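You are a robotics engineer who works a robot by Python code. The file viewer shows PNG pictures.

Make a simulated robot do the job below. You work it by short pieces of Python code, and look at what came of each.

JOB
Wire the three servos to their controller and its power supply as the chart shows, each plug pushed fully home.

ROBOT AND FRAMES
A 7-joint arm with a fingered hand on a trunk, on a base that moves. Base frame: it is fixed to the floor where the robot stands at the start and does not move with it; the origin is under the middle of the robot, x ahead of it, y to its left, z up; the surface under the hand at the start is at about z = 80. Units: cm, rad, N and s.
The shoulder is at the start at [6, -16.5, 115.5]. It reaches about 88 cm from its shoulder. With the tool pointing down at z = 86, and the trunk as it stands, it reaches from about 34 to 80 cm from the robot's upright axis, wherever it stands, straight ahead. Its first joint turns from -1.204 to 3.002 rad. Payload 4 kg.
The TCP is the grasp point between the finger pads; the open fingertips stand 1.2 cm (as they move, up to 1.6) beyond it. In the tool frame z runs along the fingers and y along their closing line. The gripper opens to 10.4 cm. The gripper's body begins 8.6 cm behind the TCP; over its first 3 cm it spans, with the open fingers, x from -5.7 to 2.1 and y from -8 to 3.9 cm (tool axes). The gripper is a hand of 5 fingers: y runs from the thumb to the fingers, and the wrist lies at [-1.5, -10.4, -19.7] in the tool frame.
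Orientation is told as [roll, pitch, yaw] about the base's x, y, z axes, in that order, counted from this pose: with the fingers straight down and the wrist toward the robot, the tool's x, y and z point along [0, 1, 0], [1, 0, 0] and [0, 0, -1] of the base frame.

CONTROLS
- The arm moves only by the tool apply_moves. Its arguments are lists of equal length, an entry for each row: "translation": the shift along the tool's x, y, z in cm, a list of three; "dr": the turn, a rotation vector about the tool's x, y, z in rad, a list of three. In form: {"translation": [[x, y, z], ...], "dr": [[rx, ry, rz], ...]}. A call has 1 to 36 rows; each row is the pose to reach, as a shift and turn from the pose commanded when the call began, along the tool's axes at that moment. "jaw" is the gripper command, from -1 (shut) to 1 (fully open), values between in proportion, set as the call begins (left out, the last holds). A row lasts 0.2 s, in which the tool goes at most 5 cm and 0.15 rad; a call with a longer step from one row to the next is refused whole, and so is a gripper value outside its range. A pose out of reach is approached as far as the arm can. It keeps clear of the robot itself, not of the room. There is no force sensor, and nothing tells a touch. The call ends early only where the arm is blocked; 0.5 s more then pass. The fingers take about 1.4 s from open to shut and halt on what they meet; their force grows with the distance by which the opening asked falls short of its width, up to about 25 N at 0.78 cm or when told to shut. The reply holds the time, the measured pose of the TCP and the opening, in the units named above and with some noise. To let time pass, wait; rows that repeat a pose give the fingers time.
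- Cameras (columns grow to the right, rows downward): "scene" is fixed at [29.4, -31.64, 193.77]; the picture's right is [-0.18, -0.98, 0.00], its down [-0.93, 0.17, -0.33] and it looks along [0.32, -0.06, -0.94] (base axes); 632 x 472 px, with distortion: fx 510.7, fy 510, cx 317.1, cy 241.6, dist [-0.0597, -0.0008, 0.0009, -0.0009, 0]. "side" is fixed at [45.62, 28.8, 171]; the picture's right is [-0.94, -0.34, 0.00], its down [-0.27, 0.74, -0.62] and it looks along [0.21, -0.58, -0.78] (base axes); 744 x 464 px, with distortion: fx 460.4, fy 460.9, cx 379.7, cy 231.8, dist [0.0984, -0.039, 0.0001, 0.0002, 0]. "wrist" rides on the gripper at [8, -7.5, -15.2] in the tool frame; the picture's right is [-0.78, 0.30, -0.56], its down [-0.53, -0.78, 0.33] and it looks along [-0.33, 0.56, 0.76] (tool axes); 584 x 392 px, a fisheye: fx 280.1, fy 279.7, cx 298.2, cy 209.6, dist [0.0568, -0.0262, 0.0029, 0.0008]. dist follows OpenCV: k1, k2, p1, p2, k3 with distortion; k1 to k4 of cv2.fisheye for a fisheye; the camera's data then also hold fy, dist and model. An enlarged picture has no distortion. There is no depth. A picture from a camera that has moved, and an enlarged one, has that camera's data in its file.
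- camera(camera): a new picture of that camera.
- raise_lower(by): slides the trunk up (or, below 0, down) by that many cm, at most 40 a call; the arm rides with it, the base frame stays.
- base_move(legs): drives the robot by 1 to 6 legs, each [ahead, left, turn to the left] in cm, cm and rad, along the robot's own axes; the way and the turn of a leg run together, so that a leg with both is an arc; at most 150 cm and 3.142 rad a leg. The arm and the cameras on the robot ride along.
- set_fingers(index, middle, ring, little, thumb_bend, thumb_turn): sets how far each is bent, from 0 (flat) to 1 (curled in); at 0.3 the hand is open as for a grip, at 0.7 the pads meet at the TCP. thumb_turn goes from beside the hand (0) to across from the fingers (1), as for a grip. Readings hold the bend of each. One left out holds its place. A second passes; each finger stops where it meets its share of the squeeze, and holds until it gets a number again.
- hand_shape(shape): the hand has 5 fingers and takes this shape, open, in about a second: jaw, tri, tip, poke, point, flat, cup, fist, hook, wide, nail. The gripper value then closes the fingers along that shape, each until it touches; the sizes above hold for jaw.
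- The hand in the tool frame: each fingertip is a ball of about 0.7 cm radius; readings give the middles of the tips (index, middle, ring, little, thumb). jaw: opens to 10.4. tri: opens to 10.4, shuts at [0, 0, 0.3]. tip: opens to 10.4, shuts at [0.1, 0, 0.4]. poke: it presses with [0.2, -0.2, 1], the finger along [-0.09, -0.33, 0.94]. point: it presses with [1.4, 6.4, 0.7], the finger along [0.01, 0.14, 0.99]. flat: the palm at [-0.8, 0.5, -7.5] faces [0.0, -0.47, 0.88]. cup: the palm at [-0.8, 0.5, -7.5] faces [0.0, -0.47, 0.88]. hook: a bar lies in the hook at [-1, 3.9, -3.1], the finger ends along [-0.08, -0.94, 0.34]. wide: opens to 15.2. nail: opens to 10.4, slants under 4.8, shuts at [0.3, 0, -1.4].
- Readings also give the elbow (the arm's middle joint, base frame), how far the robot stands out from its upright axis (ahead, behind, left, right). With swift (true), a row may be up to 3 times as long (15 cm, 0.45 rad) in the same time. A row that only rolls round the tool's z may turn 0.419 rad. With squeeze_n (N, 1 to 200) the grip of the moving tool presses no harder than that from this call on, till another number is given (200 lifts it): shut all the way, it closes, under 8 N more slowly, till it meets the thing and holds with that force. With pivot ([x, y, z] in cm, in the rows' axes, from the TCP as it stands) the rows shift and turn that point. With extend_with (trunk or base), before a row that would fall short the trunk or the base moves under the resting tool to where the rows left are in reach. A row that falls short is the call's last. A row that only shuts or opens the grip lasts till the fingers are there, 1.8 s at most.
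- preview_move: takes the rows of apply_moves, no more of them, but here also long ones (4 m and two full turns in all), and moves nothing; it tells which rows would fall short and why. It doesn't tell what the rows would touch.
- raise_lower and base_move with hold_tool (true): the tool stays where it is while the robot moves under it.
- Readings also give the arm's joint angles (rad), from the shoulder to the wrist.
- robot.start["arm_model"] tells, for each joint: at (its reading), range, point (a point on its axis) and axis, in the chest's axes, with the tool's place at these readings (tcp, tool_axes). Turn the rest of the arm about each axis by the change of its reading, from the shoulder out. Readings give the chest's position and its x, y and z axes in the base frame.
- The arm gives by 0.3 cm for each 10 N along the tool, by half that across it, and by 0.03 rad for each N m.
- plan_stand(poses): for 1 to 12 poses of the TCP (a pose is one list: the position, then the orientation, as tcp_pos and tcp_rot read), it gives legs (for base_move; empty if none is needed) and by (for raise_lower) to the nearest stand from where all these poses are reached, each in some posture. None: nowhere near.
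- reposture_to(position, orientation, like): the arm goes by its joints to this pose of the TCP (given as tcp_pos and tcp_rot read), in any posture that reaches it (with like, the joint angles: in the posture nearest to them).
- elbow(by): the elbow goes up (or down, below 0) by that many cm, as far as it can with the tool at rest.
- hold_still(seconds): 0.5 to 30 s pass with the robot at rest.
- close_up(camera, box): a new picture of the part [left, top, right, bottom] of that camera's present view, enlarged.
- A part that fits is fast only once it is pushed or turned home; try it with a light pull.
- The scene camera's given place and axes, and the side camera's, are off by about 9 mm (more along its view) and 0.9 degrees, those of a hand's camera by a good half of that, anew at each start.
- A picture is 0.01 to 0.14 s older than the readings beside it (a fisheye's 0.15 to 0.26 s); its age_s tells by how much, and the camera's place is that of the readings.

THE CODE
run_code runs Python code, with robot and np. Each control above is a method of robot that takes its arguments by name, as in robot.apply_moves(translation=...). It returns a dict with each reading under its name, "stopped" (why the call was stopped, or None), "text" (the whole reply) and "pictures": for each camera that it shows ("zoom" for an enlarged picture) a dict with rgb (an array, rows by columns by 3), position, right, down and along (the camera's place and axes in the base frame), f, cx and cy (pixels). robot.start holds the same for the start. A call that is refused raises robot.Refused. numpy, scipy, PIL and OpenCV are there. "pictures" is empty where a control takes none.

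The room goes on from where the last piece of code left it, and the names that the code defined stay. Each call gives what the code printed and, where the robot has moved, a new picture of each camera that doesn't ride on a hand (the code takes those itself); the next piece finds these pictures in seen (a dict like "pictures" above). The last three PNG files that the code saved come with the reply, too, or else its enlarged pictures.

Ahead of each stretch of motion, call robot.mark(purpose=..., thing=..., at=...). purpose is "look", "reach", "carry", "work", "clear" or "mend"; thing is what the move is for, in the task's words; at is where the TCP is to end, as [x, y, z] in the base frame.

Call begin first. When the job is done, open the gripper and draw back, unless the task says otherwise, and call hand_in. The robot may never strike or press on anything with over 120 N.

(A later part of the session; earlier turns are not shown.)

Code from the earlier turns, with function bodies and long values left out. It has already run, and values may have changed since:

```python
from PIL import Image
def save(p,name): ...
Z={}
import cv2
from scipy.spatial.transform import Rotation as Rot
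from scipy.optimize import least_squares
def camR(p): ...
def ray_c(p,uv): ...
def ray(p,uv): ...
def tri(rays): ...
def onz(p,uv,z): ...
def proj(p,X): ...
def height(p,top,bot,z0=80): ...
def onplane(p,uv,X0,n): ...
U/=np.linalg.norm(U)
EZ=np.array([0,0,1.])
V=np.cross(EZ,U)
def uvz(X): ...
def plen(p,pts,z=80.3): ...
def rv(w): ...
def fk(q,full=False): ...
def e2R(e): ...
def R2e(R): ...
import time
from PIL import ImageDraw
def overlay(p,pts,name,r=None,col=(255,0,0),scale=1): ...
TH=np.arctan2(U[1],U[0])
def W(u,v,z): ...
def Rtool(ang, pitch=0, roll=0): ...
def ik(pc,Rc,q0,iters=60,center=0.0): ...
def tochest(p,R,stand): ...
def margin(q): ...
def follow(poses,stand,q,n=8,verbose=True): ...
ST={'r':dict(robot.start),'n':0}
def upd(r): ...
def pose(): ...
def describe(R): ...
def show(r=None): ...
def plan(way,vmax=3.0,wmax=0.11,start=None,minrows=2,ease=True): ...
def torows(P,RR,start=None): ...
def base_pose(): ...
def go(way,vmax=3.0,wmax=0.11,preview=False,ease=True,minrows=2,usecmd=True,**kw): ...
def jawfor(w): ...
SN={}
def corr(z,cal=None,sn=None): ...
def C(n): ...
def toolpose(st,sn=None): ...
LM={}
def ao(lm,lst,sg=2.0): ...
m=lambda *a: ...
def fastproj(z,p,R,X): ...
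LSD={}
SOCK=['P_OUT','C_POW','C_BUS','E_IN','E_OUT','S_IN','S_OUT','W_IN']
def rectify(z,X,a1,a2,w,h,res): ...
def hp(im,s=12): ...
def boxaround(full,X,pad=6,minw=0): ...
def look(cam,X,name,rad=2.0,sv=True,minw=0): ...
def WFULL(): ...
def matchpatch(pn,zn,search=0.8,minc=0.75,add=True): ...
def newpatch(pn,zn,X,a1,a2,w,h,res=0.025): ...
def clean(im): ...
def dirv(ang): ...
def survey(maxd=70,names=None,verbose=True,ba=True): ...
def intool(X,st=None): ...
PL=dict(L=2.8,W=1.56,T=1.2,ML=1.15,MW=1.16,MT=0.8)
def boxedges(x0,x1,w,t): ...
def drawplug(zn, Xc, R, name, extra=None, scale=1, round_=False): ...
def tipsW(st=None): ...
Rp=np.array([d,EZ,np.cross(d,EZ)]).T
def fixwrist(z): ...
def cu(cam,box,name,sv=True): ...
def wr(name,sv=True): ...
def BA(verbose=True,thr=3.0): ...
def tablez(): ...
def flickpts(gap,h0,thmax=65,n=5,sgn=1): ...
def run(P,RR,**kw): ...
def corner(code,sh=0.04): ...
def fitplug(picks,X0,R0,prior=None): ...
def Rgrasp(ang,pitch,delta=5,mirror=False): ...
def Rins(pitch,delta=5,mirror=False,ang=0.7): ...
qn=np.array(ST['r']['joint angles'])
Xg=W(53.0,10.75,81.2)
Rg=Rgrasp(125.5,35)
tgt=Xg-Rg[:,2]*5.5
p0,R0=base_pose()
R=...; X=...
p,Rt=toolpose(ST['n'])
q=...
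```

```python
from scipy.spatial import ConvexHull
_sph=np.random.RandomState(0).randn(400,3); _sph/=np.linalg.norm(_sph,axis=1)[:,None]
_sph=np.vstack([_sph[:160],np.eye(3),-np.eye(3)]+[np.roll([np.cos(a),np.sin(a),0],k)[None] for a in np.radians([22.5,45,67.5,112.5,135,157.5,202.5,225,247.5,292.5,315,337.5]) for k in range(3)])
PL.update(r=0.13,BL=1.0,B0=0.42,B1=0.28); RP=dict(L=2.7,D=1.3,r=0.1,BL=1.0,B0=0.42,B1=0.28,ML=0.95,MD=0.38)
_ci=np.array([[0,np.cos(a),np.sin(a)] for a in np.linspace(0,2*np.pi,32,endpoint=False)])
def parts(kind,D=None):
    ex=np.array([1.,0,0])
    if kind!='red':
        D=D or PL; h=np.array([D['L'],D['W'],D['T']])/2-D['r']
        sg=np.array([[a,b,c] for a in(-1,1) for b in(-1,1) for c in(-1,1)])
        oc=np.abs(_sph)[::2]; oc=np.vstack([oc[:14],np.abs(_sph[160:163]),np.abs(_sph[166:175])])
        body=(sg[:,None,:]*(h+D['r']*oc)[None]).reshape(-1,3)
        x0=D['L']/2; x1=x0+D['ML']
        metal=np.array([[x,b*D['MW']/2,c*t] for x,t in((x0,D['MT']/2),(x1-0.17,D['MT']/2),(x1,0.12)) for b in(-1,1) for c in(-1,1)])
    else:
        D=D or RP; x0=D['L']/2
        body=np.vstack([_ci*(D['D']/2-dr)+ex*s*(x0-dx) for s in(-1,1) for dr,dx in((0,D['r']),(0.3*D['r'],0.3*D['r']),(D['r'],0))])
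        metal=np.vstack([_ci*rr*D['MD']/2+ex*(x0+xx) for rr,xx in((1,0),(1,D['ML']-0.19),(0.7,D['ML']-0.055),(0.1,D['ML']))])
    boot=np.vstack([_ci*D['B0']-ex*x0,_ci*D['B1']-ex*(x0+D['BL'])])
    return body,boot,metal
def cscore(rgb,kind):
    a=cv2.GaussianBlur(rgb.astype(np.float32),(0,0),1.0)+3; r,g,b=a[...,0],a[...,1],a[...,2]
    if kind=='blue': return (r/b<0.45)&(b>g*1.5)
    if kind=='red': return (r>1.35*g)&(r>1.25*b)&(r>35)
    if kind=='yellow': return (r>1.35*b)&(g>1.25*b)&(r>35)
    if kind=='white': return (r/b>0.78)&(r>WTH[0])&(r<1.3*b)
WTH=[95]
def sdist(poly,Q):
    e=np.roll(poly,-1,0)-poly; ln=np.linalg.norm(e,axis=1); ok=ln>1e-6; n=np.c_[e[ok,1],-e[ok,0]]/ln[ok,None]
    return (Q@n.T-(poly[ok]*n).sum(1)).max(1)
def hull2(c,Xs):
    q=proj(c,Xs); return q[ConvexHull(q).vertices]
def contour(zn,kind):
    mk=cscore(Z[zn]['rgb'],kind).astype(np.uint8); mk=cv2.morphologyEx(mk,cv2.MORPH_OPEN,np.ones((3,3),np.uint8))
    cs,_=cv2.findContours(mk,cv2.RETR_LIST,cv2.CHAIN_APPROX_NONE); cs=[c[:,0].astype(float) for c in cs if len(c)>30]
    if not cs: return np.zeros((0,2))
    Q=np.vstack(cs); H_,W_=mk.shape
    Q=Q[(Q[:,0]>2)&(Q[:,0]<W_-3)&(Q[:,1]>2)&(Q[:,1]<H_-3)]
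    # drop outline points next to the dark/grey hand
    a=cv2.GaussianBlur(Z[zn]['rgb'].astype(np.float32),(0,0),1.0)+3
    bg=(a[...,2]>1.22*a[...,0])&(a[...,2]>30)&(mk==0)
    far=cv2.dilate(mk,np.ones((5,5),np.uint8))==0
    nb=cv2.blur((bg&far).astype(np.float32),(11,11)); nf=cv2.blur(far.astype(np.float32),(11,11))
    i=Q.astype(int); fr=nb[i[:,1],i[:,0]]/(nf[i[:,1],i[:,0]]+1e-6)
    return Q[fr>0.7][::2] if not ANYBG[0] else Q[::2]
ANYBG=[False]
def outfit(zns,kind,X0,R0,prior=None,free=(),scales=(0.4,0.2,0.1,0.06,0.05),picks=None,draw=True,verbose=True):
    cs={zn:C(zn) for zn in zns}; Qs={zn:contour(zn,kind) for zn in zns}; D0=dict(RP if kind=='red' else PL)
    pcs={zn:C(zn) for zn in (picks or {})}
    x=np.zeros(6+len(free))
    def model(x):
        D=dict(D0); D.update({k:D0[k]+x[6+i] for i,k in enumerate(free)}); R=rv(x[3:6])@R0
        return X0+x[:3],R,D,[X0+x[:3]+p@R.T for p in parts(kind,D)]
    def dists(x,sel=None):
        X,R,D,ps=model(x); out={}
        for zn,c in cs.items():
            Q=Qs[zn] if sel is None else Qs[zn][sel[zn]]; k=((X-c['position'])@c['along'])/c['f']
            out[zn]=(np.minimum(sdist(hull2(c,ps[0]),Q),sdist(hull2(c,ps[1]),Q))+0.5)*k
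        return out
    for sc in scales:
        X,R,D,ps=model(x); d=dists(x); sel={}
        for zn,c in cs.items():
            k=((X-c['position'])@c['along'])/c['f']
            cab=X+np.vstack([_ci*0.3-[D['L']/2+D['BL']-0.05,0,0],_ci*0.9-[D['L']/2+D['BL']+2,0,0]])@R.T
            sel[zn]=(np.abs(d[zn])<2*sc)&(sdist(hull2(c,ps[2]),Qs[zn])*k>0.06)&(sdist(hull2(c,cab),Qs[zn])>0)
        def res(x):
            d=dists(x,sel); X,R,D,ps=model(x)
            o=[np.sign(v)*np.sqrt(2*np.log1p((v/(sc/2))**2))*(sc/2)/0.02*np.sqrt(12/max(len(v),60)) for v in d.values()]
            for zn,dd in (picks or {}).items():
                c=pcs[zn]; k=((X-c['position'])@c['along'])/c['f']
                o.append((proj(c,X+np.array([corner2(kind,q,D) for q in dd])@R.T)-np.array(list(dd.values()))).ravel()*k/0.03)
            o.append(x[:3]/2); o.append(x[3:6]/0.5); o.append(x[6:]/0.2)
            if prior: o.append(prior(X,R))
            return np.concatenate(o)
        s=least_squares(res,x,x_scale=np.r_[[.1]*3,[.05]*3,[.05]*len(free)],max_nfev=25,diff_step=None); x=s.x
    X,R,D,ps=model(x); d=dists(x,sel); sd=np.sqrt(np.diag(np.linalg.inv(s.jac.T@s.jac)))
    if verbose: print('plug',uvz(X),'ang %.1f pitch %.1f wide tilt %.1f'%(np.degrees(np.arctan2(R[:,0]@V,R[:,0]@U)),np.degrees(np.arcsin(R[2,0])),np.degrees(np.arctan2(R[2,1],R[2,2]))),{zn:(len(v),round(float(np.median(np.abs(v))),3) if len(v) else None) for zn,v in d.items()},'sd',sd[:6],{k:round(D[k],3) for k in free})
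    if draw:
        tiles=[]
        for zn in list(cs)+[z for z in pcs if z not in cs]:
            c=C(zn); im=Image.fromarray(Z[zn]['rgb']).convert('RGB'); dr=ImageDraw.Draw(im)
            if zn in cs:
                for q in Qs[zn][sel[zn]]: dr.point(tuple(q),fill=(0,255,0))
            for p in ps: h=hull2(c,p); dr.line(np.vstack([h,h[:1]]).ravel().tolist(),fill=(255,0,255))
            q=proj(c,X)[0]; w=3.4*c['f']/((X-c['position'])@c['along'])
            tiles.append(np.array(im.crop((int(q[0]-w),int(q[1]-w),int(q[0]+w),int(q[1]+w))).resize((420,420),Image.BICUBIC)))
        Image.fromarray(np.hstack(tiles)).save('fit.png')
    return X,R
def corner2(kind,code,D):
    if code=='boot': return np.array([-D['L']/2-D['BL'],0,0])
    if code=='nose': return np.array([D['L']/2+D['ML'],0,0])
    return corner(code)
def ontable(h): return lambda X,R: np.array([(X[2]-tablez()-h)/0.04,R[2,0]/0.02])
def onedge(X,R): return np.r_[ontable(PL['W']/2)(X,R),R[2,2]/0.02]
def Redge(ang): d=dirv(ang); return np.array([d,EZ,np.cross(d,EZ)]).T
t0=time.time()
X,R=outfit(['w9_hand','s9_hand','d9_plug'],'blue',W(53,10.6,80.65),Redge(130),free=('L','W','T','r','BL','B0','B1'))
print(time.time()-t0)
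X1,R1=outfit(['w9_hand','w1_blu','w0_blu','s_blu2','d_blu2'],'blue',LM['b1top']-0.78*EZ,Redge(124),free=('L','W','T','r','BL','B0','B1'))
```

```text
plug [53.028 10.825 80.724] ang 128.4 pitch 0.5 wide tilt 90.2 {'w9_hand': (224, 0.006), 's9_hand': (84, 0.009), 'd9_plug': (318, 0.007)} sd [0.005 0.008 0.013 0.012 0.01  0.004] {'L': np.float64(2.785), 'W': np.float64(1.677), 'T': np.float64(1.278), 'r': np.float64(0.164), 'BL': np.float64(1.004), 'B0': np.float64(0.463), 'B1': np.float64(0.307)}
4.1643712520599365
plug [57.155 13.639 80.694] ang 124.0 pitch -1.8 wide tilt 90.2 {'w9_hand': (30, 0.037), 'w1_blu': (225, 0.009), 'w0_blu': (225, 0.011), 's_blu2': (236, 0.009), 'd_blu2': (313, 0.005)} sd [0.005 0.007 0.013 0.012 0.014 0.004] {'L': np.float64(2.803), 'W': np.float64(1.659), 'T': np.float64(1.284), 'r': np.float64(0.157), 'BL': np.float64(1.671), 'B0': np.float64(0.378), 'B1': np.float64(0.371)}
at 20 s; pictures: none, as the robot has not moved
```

```python
PL.update(L=2.8,W=1.66,T=1.28,r=0.16,BL=1.0,B0=0.46,B1=0.30,MW=1.17,MT=0.8,ML=1.15)
Xb2,Rb2=X,R
PINCH=np.array([0.04,0.0,0.33])
def plugang(R): return np.degrees(np.arctan2(R[:,0]@V,R[:,0]@U))
ang=plugang(Rb2); Rg=Rgrasp(ang,35)
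c=Xb2-0.1*dirv(ang); c[2]=tablez()+1.0
tgt=c-Rg@PINCH
robot.mark(purpose='reach',thing='blue cable plug',at=tgt.tolist())
go([(tgt-2.2*Rg[:,2]+0.3*EZ,Rg),(tgt,Rg)],vmax=1.3,jaw=jawfor(2.7))
survey(verbose=False)
print(uvz(tipsW()[[0,4]]),(tipsW()[[0,4]]-Xb2)@Rb2,SN[ST['n']])
look('wrist',Xb2,'w_a',4); look('side',Xb2+2*EZ,'d_a',5)
drawplug('w_a',Xb2,Rb2,'w_a.png',[(t,0.72) for t in tipsW()[[0,4]]]);drawplug('d_a',Xb2,Rb2,'d_a.png',[(t,0.72) for t in tipsW()[[0,4]]])
```

```text
7 rows; off [-0.084 -0.101  0.166] rot [ 0.001 -0.002 -0.004]
t 21.9 stopped None uvz [53.121 10.454 81.28 ] ang 128.3 pitch 35.0 roll -4.2 w 2.61 q [0.883, 0.768, -1.232, 1.677, -1.792, 0.567, -2.679] chest [  0.411  -0.224 116.3  ]
  tips [[0.03, 1.88, 0.39], [-0.92, -0.4, -4.78], [-2.48, -0.64, -5.56], [-3.63, -0.85, -6.22], [0.04, -1.85, 0.14]] bend [0.6, 0.93, 0.95, 0.96, 0.6, 1.0]
[[54.515 11.664 81.097]
 [51.544  9.396 81.041]] [[-0.262  0.382  1.685]
 [-0.195  0.311 -2.052]] [-0.028 -0.085 -0.016  0.001  0.003 -0.001]
at 22 s; pictures: scene, side, w_a.png, d_a.png
```

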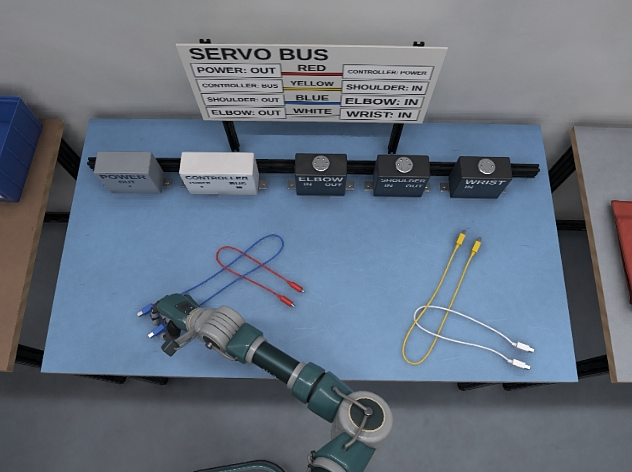

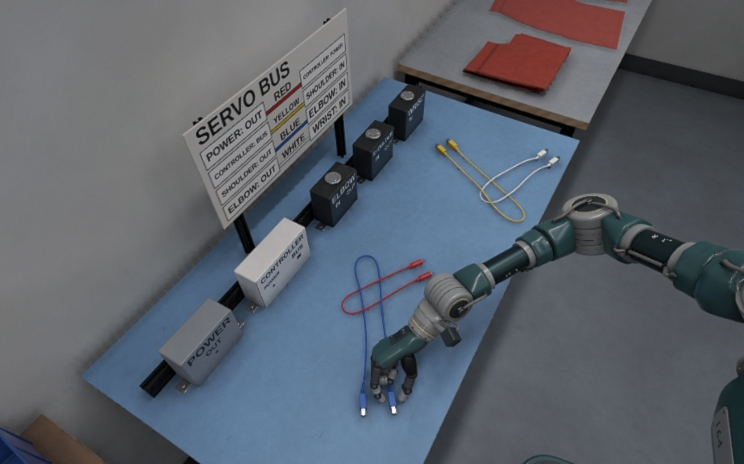

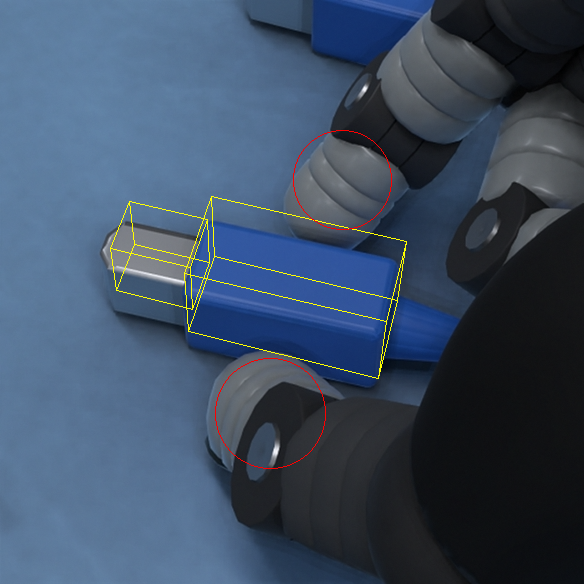

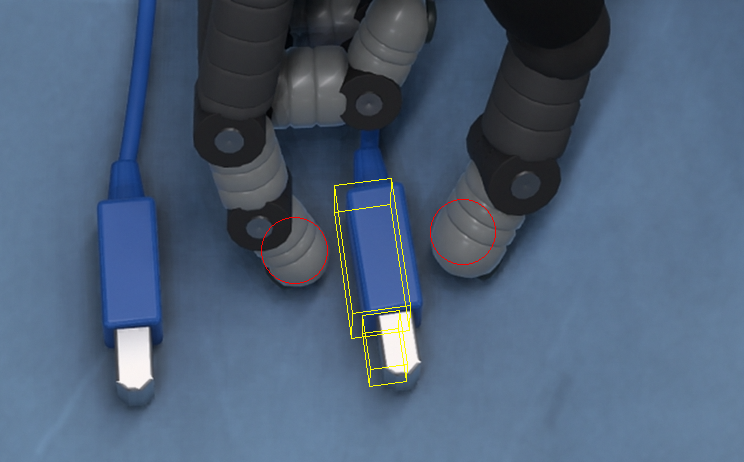

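```python
X,R=outfit(['w_a','d_a'],'blue',Xb2-0.3*dirv(38),Rb2)
print((tipsW()[[0,4]]-X)@R)
for nm,a,b in[('idx',(335,199),(296,254)),('thumb',(264,408),(467,240)),('mDIP',(482,232),(368,103)),('iDIP',(358,92),(259,228)),('tIP',(264,451),(525,185))]:
    Xx,e=tri([ray(C('w_a'),a),ray(C('d_a'),b)]); print(nm,uvz(Xx),intool(Xx),(Xx-X)@R,np.round(e,2))
save({'rgb':np.array(Image.open('fit.png'))},'fit.png')
```

```text
plug [52.821 10.667 80.717] ang 129.4 pitch -0.1 wide tilt 90.2 {'w_a': (230, 0.008), 'd_a': (185, 0.007)} sd [0.006 0.009 0.012 0.01  0.008 0.004] {}
[[-0.305  0.387  1.94 ]
 [-0.17   0.318 -1.795]]
idx [54.441 11.633 80.74 ] [-0.158  1.776  0.686] [-0.283  0.03   1.864] [0.06 0.06]
thumb [51.439  9.496 81.094] [ 0.187 -1.874  0.177] [-0.027  0.371 -1.813] [0.07 0.07]
mDIP [54.34   8.808 83.584] [-0.288  0.27  -3.027] [-2.403  2.865 -0.017] [0.01 0.01]
iDIP [55.125 12.048 82.388] [ 0.711  2.689 -0.643] [-0.398  1.68   2.65 ] [0.08 0.08]
tIP [50.666  8.386 82.917] [ 0.913 -3.014 -1.647] [-0.395  2.189 -3.122] [0.04 0.04]
at 22 s; pictures: fit.png
```

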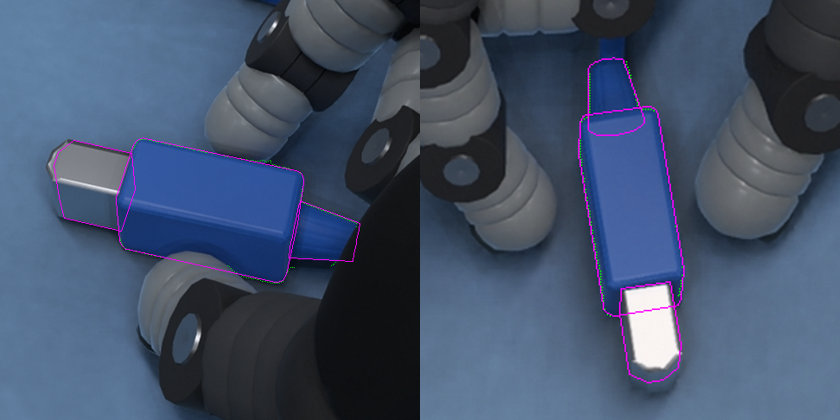

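```python
Xb2,Rb2=X,R
PL.update(ML=1.3)
p0,R0=base_pose()
robot.mark(purpose='reach',thing='blue cable plug',at=p0.tolist())
run(np.array([p0]),np.array([R0]),jaw=-1,squeeze_n=25)
way=[(p0+W(0.3,-0.6,2.5),R0),(W(54,2,89),Rgrasp(115,35)),(W(52.5,-10,92),Rgrasp(85,35))]
qn=np.array(ST['r']['joint angles'])
follow([(str(i),a,b) for i,(a,b) in enumerate(way)],(0.3,-0.2,116.2,-TH),qn)
look('wrist',Xb2,'w_b',4); look('side',Xb2+EZ,'d_b',4)
survey(verbose=False)
X,R=outfit(['w_b','d_b'],'blue',Xb2,Rb2); print((tipsW()[[0,4]]-X)@R); print(intool(X),toolpose(ST['n'])[1].T@R)
```

```text
1 rows; off [-0.039 -0.174  0.136] rot [ 0.002  0.002 -0.003]
t 23.2 stopped None uvz [53.166 10.381 81.25 ] ang 128.2 pitch 35.1 roll -4.0 w 0.87 q [0.883, 0.768, -1.234, 1.677, -1.791, 0.569, -2.681] chest [  0.402  -0.226 116.29 ]
  tips [[0.11, 1.03, 0.39], [-0.87, -0.27, -4.85], [-2.48, -0.78, -5.78], [-3.62, -0.83, -6.36], [0.22, -1.22, 0.28]] bend [0.67, 0.94, 0.97, 0.98, 0.66, 1.0]
0        [ 1.13  0.82 -1.52  1.69 -1.64  0.45 -2.66] err 0.00 worst 0.00 margin 0.34 j7 elbow z 106
1        [ 1.19  1.08 -1.5   1.92 -1.92  0.47 -2.22] err 0.00 worst 0.00 margin 0.59 j4 elbow z 110
2        [ 0.3   1.32 -0.53  2.24 -2.46  0.78 -1.6 ] err 0.00 worst 0.00 margin 0.27 j4 elbow z 108
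plug [52.783 10.606 80.62 ] ang 128.4 pitch -0.4 wide tilt 90.0 {'w_b': (137, 0.009), 'd_b': (159, 0.009)} sd [0.006 0.009 0.013 0.011 0.009 0.004] {}
[[-0.196  0.438  1.13 ]
 [-0.046  0.435 -1.12 ]]
[ 0.01  -0.137  0.759] [[ 0.814  0.581  0.004]
 [-0.055  0.07   0.996]
 [ 0.579 -0.811  0.089]]
at 23 s; pictures: scene, side, w_b.png, d_b.png, fit.png
```

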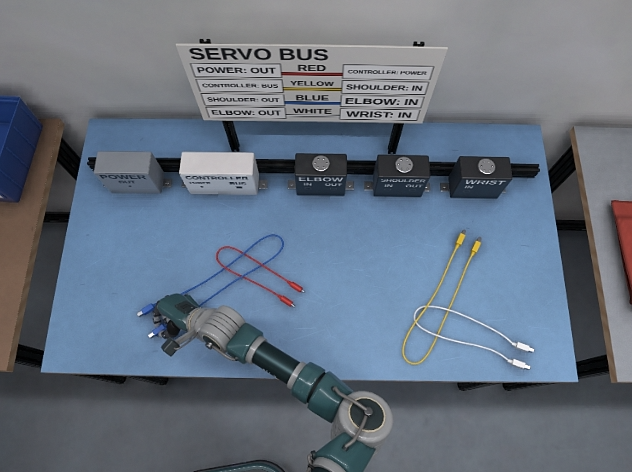

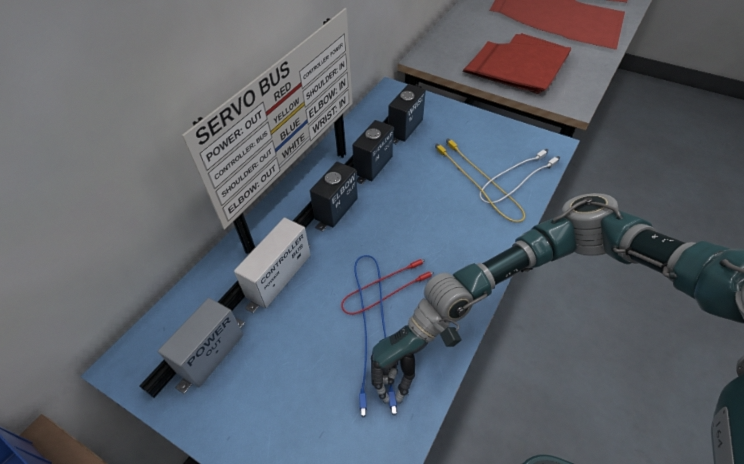

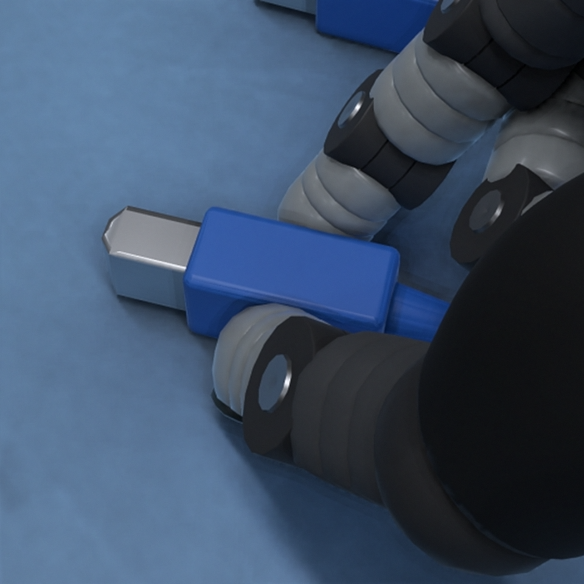

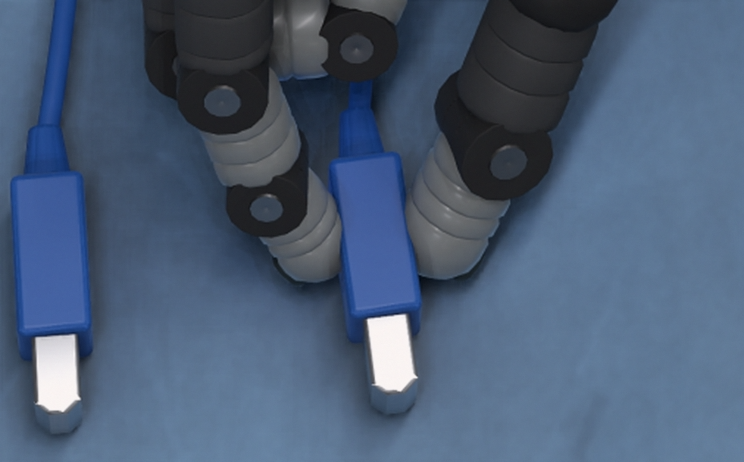

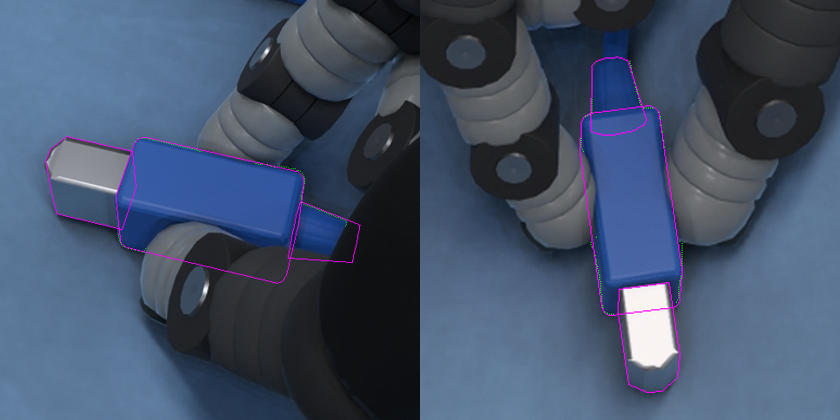

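```python
HOLD=(intool(X),toolpose(ST['n'])[1].T@R)
p0,R0=base_pose()
way=[(p0+W(0.3,-0.6,2.5),R0),(W(54,1,90),Rgrasp(115,35)),(W(53,-12,94),Rgrasp(90,35)),(W(52,-25,91),Rgrasp(70,35))]
go(way,preview=True)
robot.mark(purpose='carry',thing='blue cable plug to SHOULDER OUT',at=W(85.7,-46.7,84.3).tolist())
go(way,vmax=2.6)
look('scene',W(63,-15,83),'s_c',22); look('side',W(63,-12,83),'d_c',22); wr('w_c')
```

```text
17 rows; every row is in reach
fingertips at the last pose, as now bent (base frame): [[47.0, -34.9, 90.9], [43.6, -37.2, 94.6], [42.2, -38.5, 94.3], [41.5, -39.5, 94.2], [45.2, -33.7, 90.9]]
19 rows; off [-0.183 -0.115  0.16 ] rot [-0.002 -0.     0.003]
t 27.4 stopped None uvz [ 51.817 -25.115  91.16 ] ang 70.2 pitch 34.9 roll -4.2 w 0.86 q [0.73, 1.766, -1.204, 2.201, -2.742, 0.449, -1.073] chest [  0.162  -0.355 116.19 ]
  tips [[0.11, 1.03, 0.39], [-0.82, -0.23, -5.89], [-2.51, -0.46, -6.42], [-3.73, -0.63, -6.98], [0.22, -1.22, 0.28]] bend [0.67, 1.0, 1.0, 1.0, 0.66, 1.0]
at 28 s; pictures: scene, side, s_c.png, d_c.png, w_c.png
```

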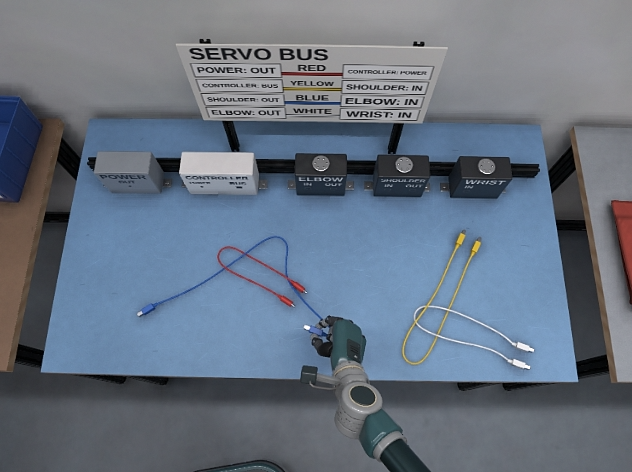

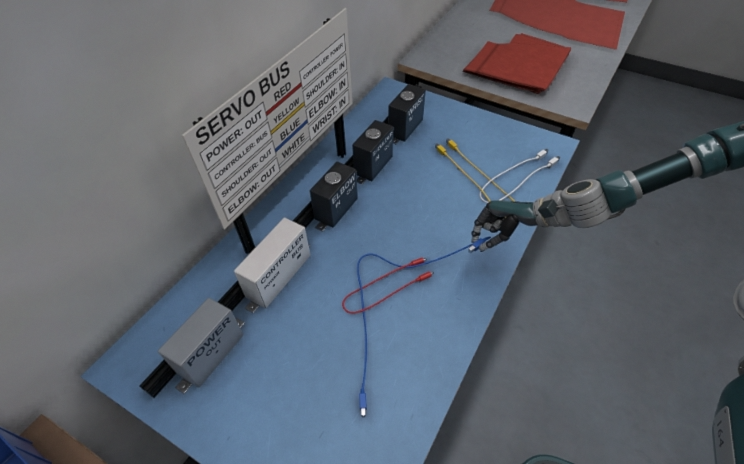

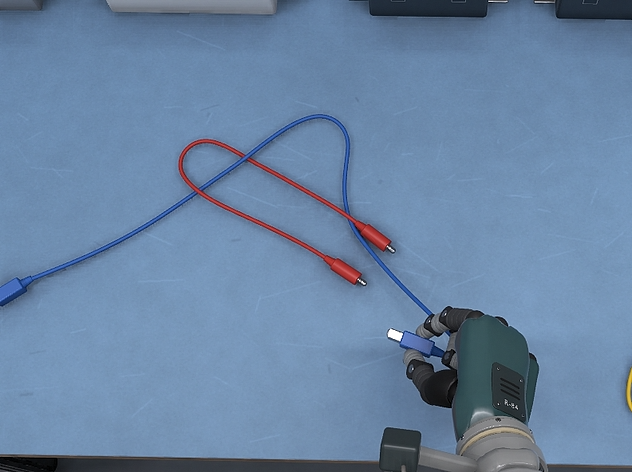

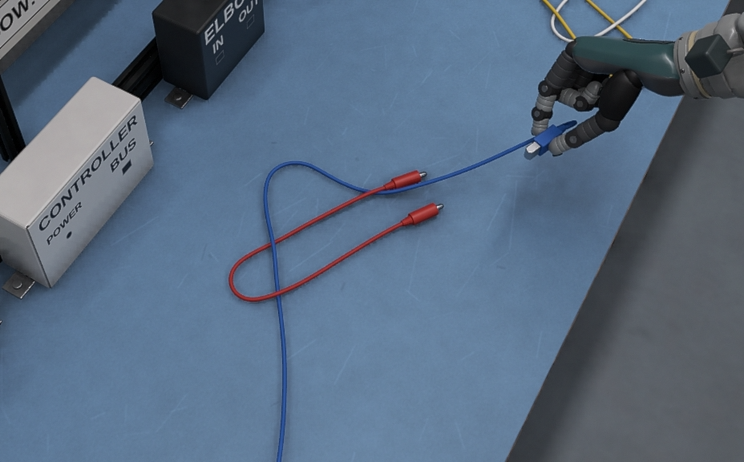

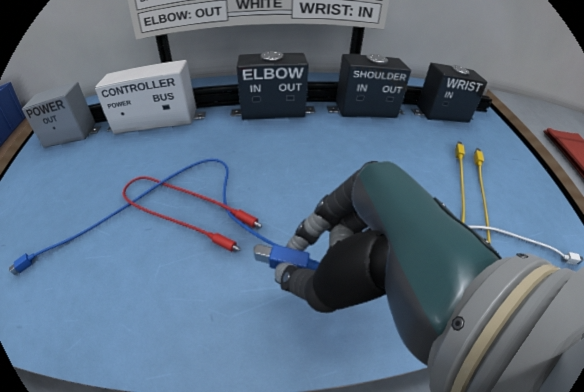

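```python
survey(maxd=75)
p,Rt=toolpose(ST['n']); X0=p+Rt@HOLD[0]; R0=Rt@HOLD[1]
look('wrist',X0,'w_d',4,False); look('side',X0,'d_d',4,False); look('scene',X0,'s_d',4,False)
X,R=outfit(['w_d','d_d','s_d'],'blue',X0,R0); print(intool(X),HOLD[0]); print(Rt.T@R); print(np.degrees(Rot.from_matrix(R0.T@R).as_rotvec()))
for k in SOCK: print(k,uvz(LM[k]),uvz(LM['L_'+k]),LSD['L_'+k])
look('wrist',(LM['S_IN']+LM['S_OUT'])/2+EZ,'w_sho',5); look('wrist',W(64,-19,80.5),'w_x4',6)
save({'rgb':np.array(Image.open('fit.png'))},'fit.png')
```

```text
[('L_P_OUT', -0.07, -0.11, 0.99), ('T_P_OUT', -0.07, -0.11, 0.99), ('L_C_POW', -0.06, -0.11, 0.98), ('T_C_POW', -0.06, -0.11, 0.99), ('L_C_BUS', -0.06, -0.11, 0.98), ('T_C_BUS', -0.07, -0.11, 0.98), ('L_E_IN', -0.05, -0.12, 1.0), ('T_E_IN', -0.05, -0.12, 0.99), ('L_E_OUT', -0.04, -0.11, 0.99), ('T_E_OUT', -0.04, -0.12, 0.99), ('L_S_IN', -0.05, -0.15, 0.99), ('T_S_IN', -0.04, -0.14, 0.99), ('L_S_OUT', -0.05, -0.15, 0.99), ('T_S_OUT', -0.05, -0.14, 0.99), ('L_W_IN', -0.05, -0.15, 1.0), ('T_W_IN', -0.05, -0.15, 1.0), ('CH0', -0.07, -0.11, 0.98), ('CH1', -0.06, -0.1, 0.98), ('CH6', -0.05, -0.15, 1.0), ('G56_-13', 0.05, 0.15, 0.86), ('G56_-4', 0.1, 0.13, 0.88), ('G74_20', -0.22, -0.1, 0.73), ('G74_3', -0.15, -0.1, 0.92), ('G74_12', -0.19, -0.1, 0.9), ('G74_-30', -0.01, -0.12, 0.91), ('G74_-21', -0.05, -0.11, 0.95), ('G65_-64', 0.16, -0.09, 0.94), ('G65_-72', 0.2, -0.1, 0.95), ('G74_-72', 0.2, -0.15, 0.98)]
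obs 309 rms 0.23 wrist [ 0.059  0.002 -1.495 -0.007  0.009  0.002] sd [0.039 0.051 0.08 ] state [-0.016  0.019 -0.1    0.     0.001 -0.   ] table z 79.88 outliers []
plug [ 51.859 -24.48   90.74 ] ang 71.5 pitch -0.1 wide tilt 84.6 {'w_d': (123, 0.014), 'd_d': (92, 0.016), 's_d': (208, 0.02)} sd [0.008 0.012 0.019 0.014 0.01  0.006] {}
[ 0.312 -0.204  0.593] [ 0.01  -0.137  0.759]
[[ 0.819  0.569  0.072]
 [-0.073 -0.021  0.997]
 [ 0.569 -0.822  0.024]]
[-5.251  1.053  0.636]
P_OUT [86.608 21.122 84.353] [86.653 21.176 86.559] [0.094 0.076 0.085]
C_POW [86.782  3.645 84.343] [86.807  3.652 86.599] [0.087 0.073 0.084]
C_BUS [86.854 -5.358 84.347] [86.887 -5.351 86.567] [0.087 0.076 0.085]
E_IN [ 86.978 -21.808  84.338] [ 87.014 -21.816  86.575] [0.1   0.089 0.091]
E_OUT [ 87.017 -27.789  84.34 ] [ 87.065 -27.803  86.553] [0.105 0.096 0.092]
S_IN [ 87.118 -40.789  84.336] [ 87.167 -40.806  86.551] [0.117 0.113 0.093]
S_OUT [ 87.17  -46.765  84.343] [ 87.219 -46.787  86.556] [0.124 0.123 0.094]
W_IN [ 87.298 -59.79   84.338] [ 87.328 -59.808  86.586] [0.139 0.144 0.095]
at 28 s; pictures: w_sho.png, w_x4.png, fit.png
```

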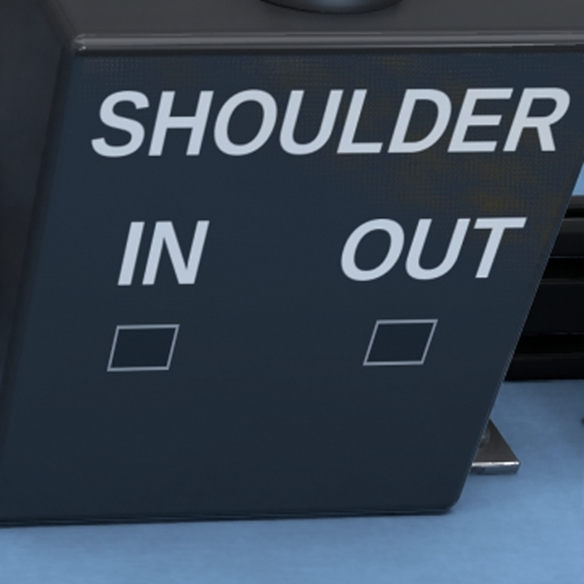

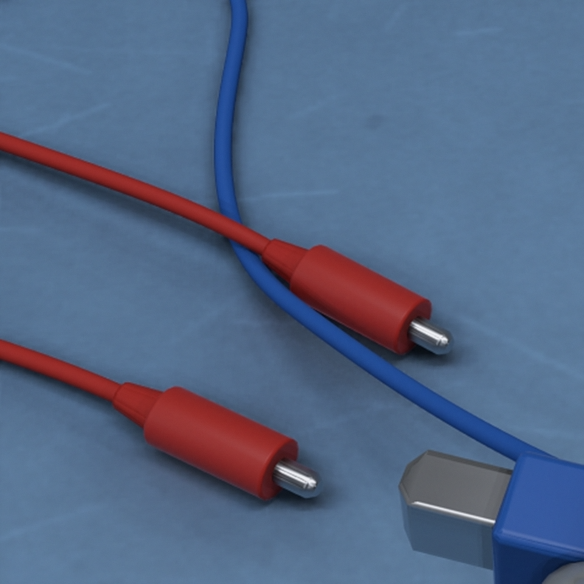

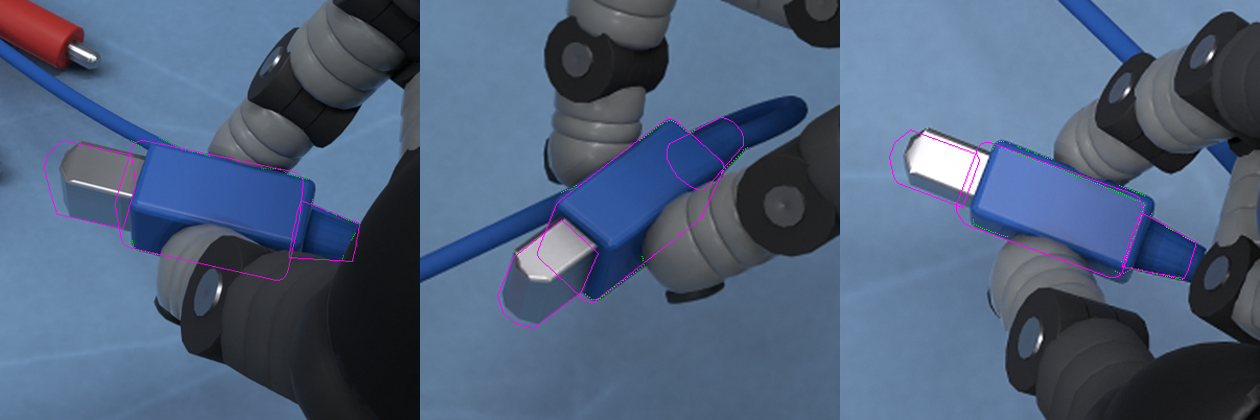

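```python
X,R=outfit(['w_d','d_d','s_d'],'blue',X0,R0,scales=(0.15,0.1,0.06,0.05)); print(intool(X),HOLD[0]); print(np.degrees(Rot.from_matrix(R0.T@R).as_rotvec()))
save({'rgb':np.array(Image.open('fit.png'))},'fit1.png')
X2,R2=outfit(['w_d','d_d','s_d'],'blue',X0,R0,scales=(0.001,))
```

```text
plug [ 51.857 -24.48   90.744] ang 71.6 pitch 0.2 wide tilt 84.7 {'w_d': (122, 0.014), 'd_d': (91, 0.015), 's_d': (201, 0.018)} sd [0.008 0.011 0.019 0.014 0.01  0.006] {}
[ 0.314 -0.206  0.588] [ 0.01  -0.137  0.759]
[-5.169  1.155  0.9  ]
plug [ 51.885 -24.657  90.434] ang 70.4 pitch -0.7 wide tilt 89.8 {'w_d': (3, 0.0), 'd_d': (0, None), 's_d': (6, 0.001)} sd [0.291 0.083 0.358 0.052 0.483 0.047] {}
at 28 s; pictures: fit1.png, fit.png
```

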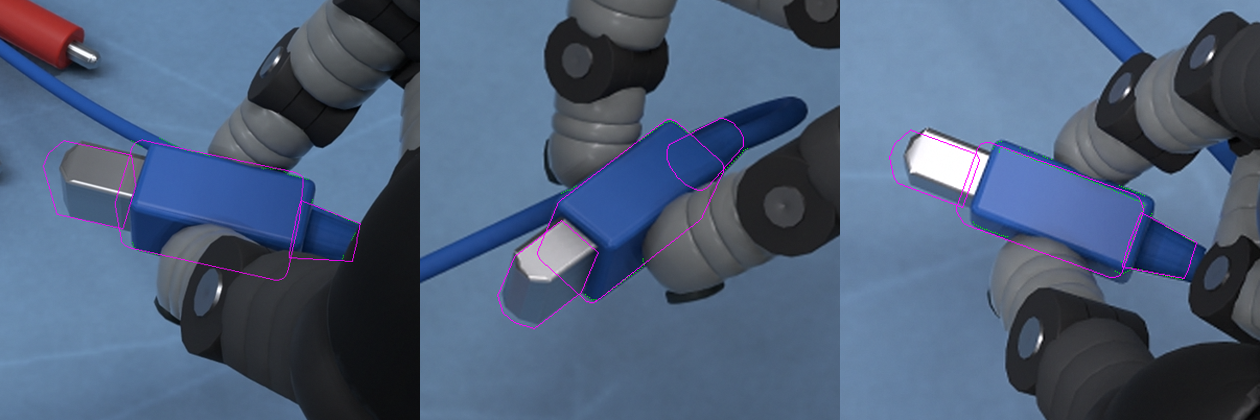

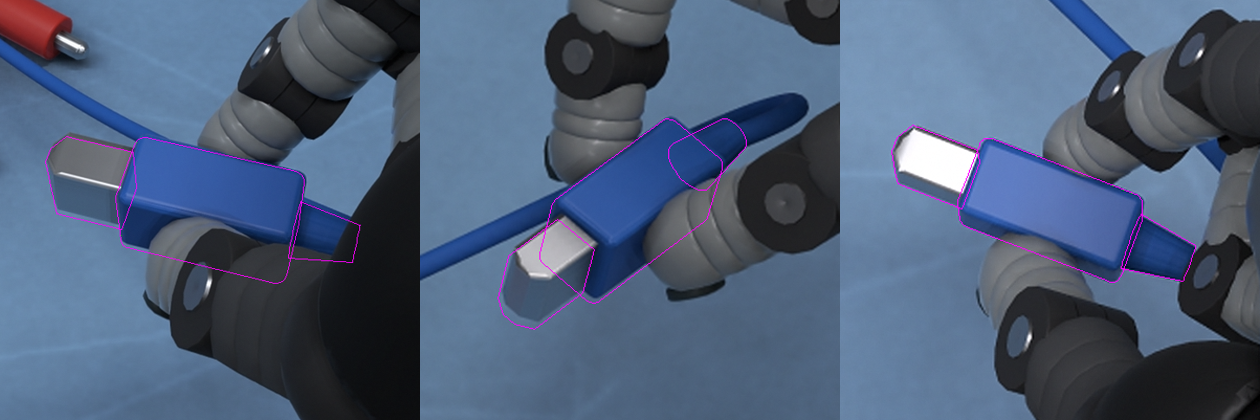

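```python
tiles=[]
for zn in['w_d','d_d','s_d']:
    im=Z[zn]['rgb'].copy(); Q=contour(zn,'blue').astype(int)
    for q in Q: cv2.circle(im,tuple(int(v) for v in q),1,(0,255,0),-1)
    c=C(zn); q=proj(c,X0)[0]; w=3.4*c['f']/((X0-c['position'])@c['along'])
    tiles.append(np.array(Image.fromarray(im).crop((int(q[0]-w),int(q[1]-w),int(q[0]+w),int(q[1]+w))).resize((480,480))))
    ps=[X0+p@R0.T for p in parts('blue')]; k=((X0-c['position'])@c['along'])/c['f']
    d=(np.minimum(sdist(hull2(c,ps[0]),Q),sdist(hull2(c,ps[1]),Q))+0.5)*k; print(zn,k,np.histogram(d,np.arange(-.3,.31,.05))[0])
Image.fromarray(np.hstack(tiles)).save('o1.png')
```

```text
w_d 0.014041938012098822 [ 6  4  3  3 14 35 46 53  8  5  4  5]
d_d 0.016950726427087587 [ 2  4  3  5 28 12 30 22 13  8  7  6]
s_d 0.016964072230136885 [ 3 17 38 57 45 96 39  0  0  0  0  0]
at 28 s; pictures: o1.png
```

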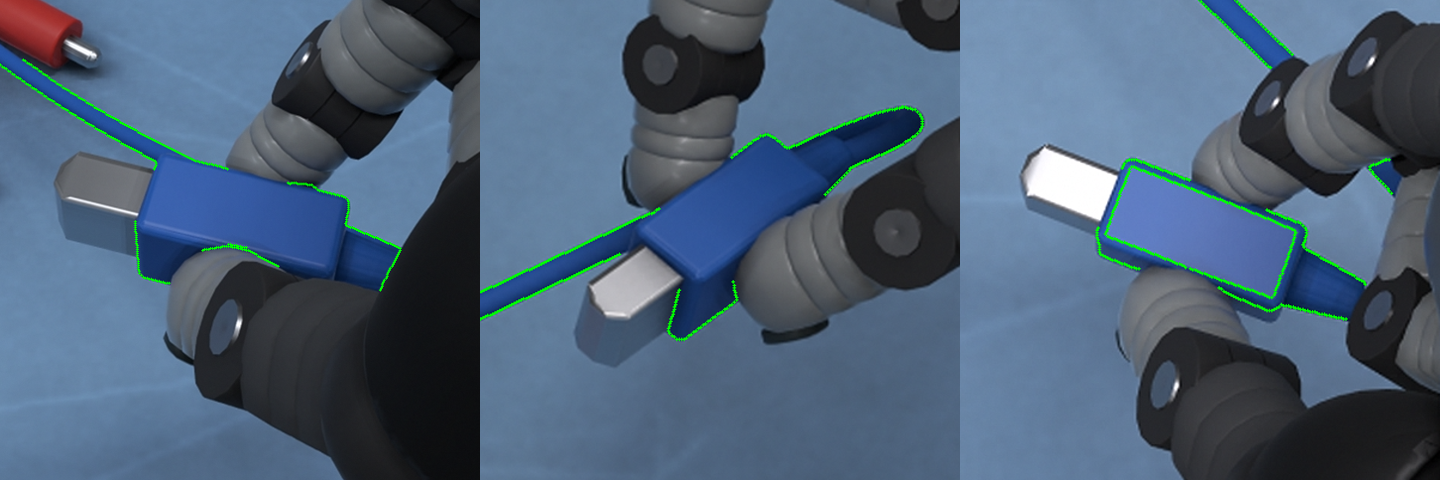

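```python
def contour(zn,kind):
    mk=cscore(Z[zn]['rgb'],kind).astype(np.uint8); mk=cv2.morphologyEx(mk,cv2.MORPH_OPEN,np.ones((3,3),np.uint8))
    cs,_=cv2.findContours(mk,cv2.RETR_EXTERNAL,cv2.CHAIN_APPROX_NONE); cs=[c for c in cs if len(c)>30]
    if not cs: return np.zeros((0,2))
    mk=np.zeros_like(mk); cv2.drawContours(mk,cs,-1,1,-1)
    Q=np.vstack([c[:,0].astype(float) for c in cs]); H_,W_=mk.shape
    Q=Q[(Q[:,0]>2)&(Q[:,0]<W_-3)&(Q[:,1]>2)&(Q[:,1]<H_-3)]
    a=cv2.GaussianBlur(Z[zn]['rgb'].astype(np.float32),(0,0),1.0)+3
    bg=(a[...,2]>1.33*a[...,0])&(a[...,2]>42)&(mk==0)
    far=cv2.dilate(mk,np.ones((5,5),np.uint8))==0
    nb=cv2.blur((bg&far).astype(np.float32),(11,11)); nf=cv2.blur(far.astype(np.float32),(11,11))
    i=Q.astype(int); fr=nb[i[:,1],i[:,0]]/(nf[i[:,1],i[:,0]]+1e-6)
    return Q[fr>0.7][::2] if not ANYBG[0] else Q[::2]
def near(X0,R0,sp=0.15,sr=0.05): return lambda X,R: np.r_[(X-X0)/sp,Rot.from_matrix(R@R0.T).as_rotvec()/sr]
X,R=outfit(['w_d','d_d','s_d'],'blue',X0,R0,scales=(0.1,0.06,0.04),prior=near(X0,R0)); print(intool(X),HOLD[0]); print(np.degrees(Rot.from_matrix(R0.T@R).as_rotvec()))
save({'rgb':np.array(Image.open('fit.png'))},'fit.png')
def holdplan(H,Xp,Rp):   # tool pose that puts the held plug at (Xp,Rp)
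    Rt=Rp@H[1].T; return Xp-Rt@H[0],Rt
ANGN=0.48
def Rsock(mirror=False):
    d=dirv(ANGN); y=np.cross(d,EZ)*(-1 if mirror else 1); return np.array([d,y,np.cross(d,y)]).T
HOLD=(intool(X),Rt.T@R)
pi,Ri=holdplan(HOLD,LM['S_OUT']-1.4*dirv(ANGN),Rsock()); print(uvz(pi),uvz(Ri.T))
qn=np.array(ST['r']['joint angles'])
Rm=rv(dirv(40)*0.5)@Rgrasp(40,35)
q=follow([('a',W(50,-35,86),Rgrasp(60,35)),('b',W(52,-42,85),Rm)],(0.3,-0.2,116.2,-TH),qn)
for stand in[(20,-12,116.2,0),(22,-14,110,0),(22,-14,110,-TH),(23,-12,110,0)]:
    print(stand); follow([('pre',pi-12*U+2*EZ,Ri),('in',pi,Ri),('mid',W(70,-10,92),Rins(35)),('P_OUT',W(85,21.1,84.3),rv(dirv(0)*-0.5)@Rins(30))],stand,q)
```

```text
plug [ 51.874 -24.664  90.581] ang 70.3 pitch -0.9 wide tilt 88.1 {'w_d': (112, 0.013), 'd_d': (86, 0.02), 's_d': (150, 0.013)} sd [0.007 0.009 0.018 0.011 0.01  0.005] {}
[ 0.083 -0.132  0.633] [ 0.01  -0.137  0.759]
[-1.752 -0.138 -0.221]
[ 85.331 -47.251  84.253] [[ 0.816 -0.577 -0.02 ]
 [-0.052 -0.039 -0.998]
 [ 0.575  0.816 -0.062]]
a        [ 1.83  1.95 -2.27  2.04 -2.58  0.42 -1.47] err 0.00 worst 0.00 margin 0.28 j5 elbow z 112
b        [ 0.52  1.78 -1.12  1.7  -1.49  0.43 -1.74] err 0.00 worst 0.00 margin 0.79 j2 elbow z 121
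(20, -12, 116.2, 0)
pre      [ 0.49  1.34 -0.82  1.43 -0.81  0.88 -1.41] err 0.00 worst 0.00 margin 1.08 j4 elbow z 109
in       [ 0.88  0.94 -0.95  0.85 -1.    1.11 -1.44] err 0.00 worst 0.00 margin 0.81 j4 elbow z 104
mid      [ 0.82  0.87 -1.11  2.15 -2.21  0.87  0.23] err 0.00 worst 0.00 margin 0.36 j4 elbow z 101
P_OUT    [ 1.32 -0.4  -1.65  0.45 -1.88  0.96 -0.15] err 7.70 worst 7.70 margin 0.00 j2 elbow z 108
(22, -14, 110, 0)
pre      [ 0.53  1.5  -0.84  1.65 -0.77  0.83 -1.29] err 0.00 worst 0.00 margin 0.87 j4 elbow z 108
in       [ 0.87  1.09 -0.93  1.16 -1.03  1.06 -1.23] err 0.00 worst 0.00 margin 0.95 j6 elbow z 100
mid      [ 1.01  0.85 -1.16  2.27 -2.17  0.99  0.4 ] err 0.00 worst 0.00 margin 0.24 j4 elbow z 98
P_OUT    [ 1.44 -0.4  -1.64  0.61 -1.85  1.06 -0.03] err 5.09 worst 5.09 margin 0.00 j2 elbow z 106
(22, -14, 110, np.float64(0.19523827745415326))
pre      [ 0.7   1.8  -1.27  1.69 -0.33  0.72 -1.64] err 0.00 worst 0.00 margin 0.77 j2 elbow z 115
in       [ 0.62  1.39 -0.88  1.25 -0.74  0.94 -1.36] err 0.00 worst 0.00 margin 1.07 j6 elbow z 105
mid      [ 0.75  1.07 -0.89  2.38 -2.19  1.    0.43] err 0.00 worst 0.00 margin 0.14 j4 elbow z 98
P_OUT    [ 1.48 -0.13 -1.68  0.91 -1.88  1.08  0.17] err 0.00 worst 0.00 margin 0.27 j2 elbow z 107
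(23, -12, 110, 0)
pre      [ 0.53  1.54 -0.87  1.62 -0.69  0.85 -1.38] err 0.00 worst 0.00 margin 0.90 j4 elbow z 109
in       [ 0.86  1.12 -0.92  1.14 -1.    1.09 -1.28] err 0.00 worst 0.00 margin 0.92 j6 elbow z 100
mid      [ 0.96  0.92 -1.11  2.31 -2.14  0.97  0.37] err 0.00 worst 0.00 margin 0.20 j4 elbow z 98
P_OUT    [ 1.46 -0.34 -1.67  0.81 -1.88  1.07  0.08] err 0.00 worst 0.00 margin 0.06 j2 elbow z 106
at 28 s; pictures: fit.png
```

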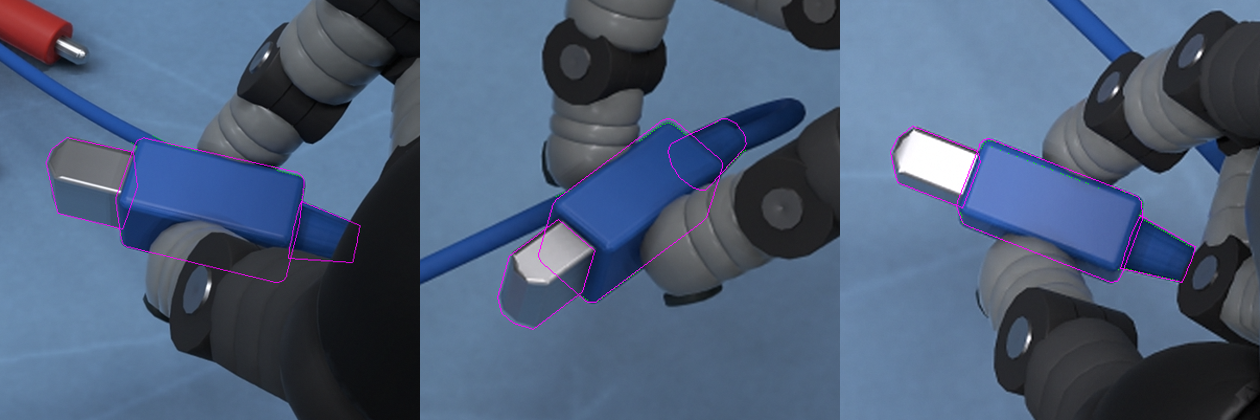

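```python
p0,R0=base_pose()
def slerp(Ra,Rb,s): return rv(s*Rot.from_matrix(Rb@Ra.T).as_rotvec())@Ra
way=[(W(50,-31,87),slerp(R0,Ri,0.3)),(W(50,-38,86.5),slerp(R0,Ri,0.65))]
go(way,preview=True)
robot.mark(purpose='carry',thing='blue cable plug to SHOULDER OUT',at=pi.tolist())
go(way,vmax=2.2,wmax=0.12)
look('scene',W(63,-22,83),'s_c',22); look('side',W(63,-20,83),'d_c',18)
```

```text
14 rows; every row is in reach
fingertips at the last pose, as now bent (base frame): [[42.1, -47.2, 85.7], [37.8, -51.3, 88.3], [36.0, -51.0, 88.0], [34.7, -51.0, 87.6], [41.6, -46.2, 87.6]]
13 rows; off [-0.165 -0.136 -0.04 ] rot [ 0.002 -0.     0.002]
t 30.8 stopped None uvz [ 49.835 -38.136  86.46 ] ang -11.4 pitch 27.7 roll 55.5 w 0.87 q [-0.672, 2.185, -0.696, 1.649, -2.11, -0.747, -0.188] chest [  0.256  -0.367 116.15 ]
  tips [[0.11, 1.03, 0.39], [-0.82, -0.23, -5.89], [-2.47, -0.37, -6.56], [-3.73, -0.63, -6.98], [0.36, -1.19, 0.31]] bend [0.67, 1.0, 1.0, 1.0, 0.66, 1.0]
at 31 s; pictures: scene, side, s_c.png, d_c.png
```

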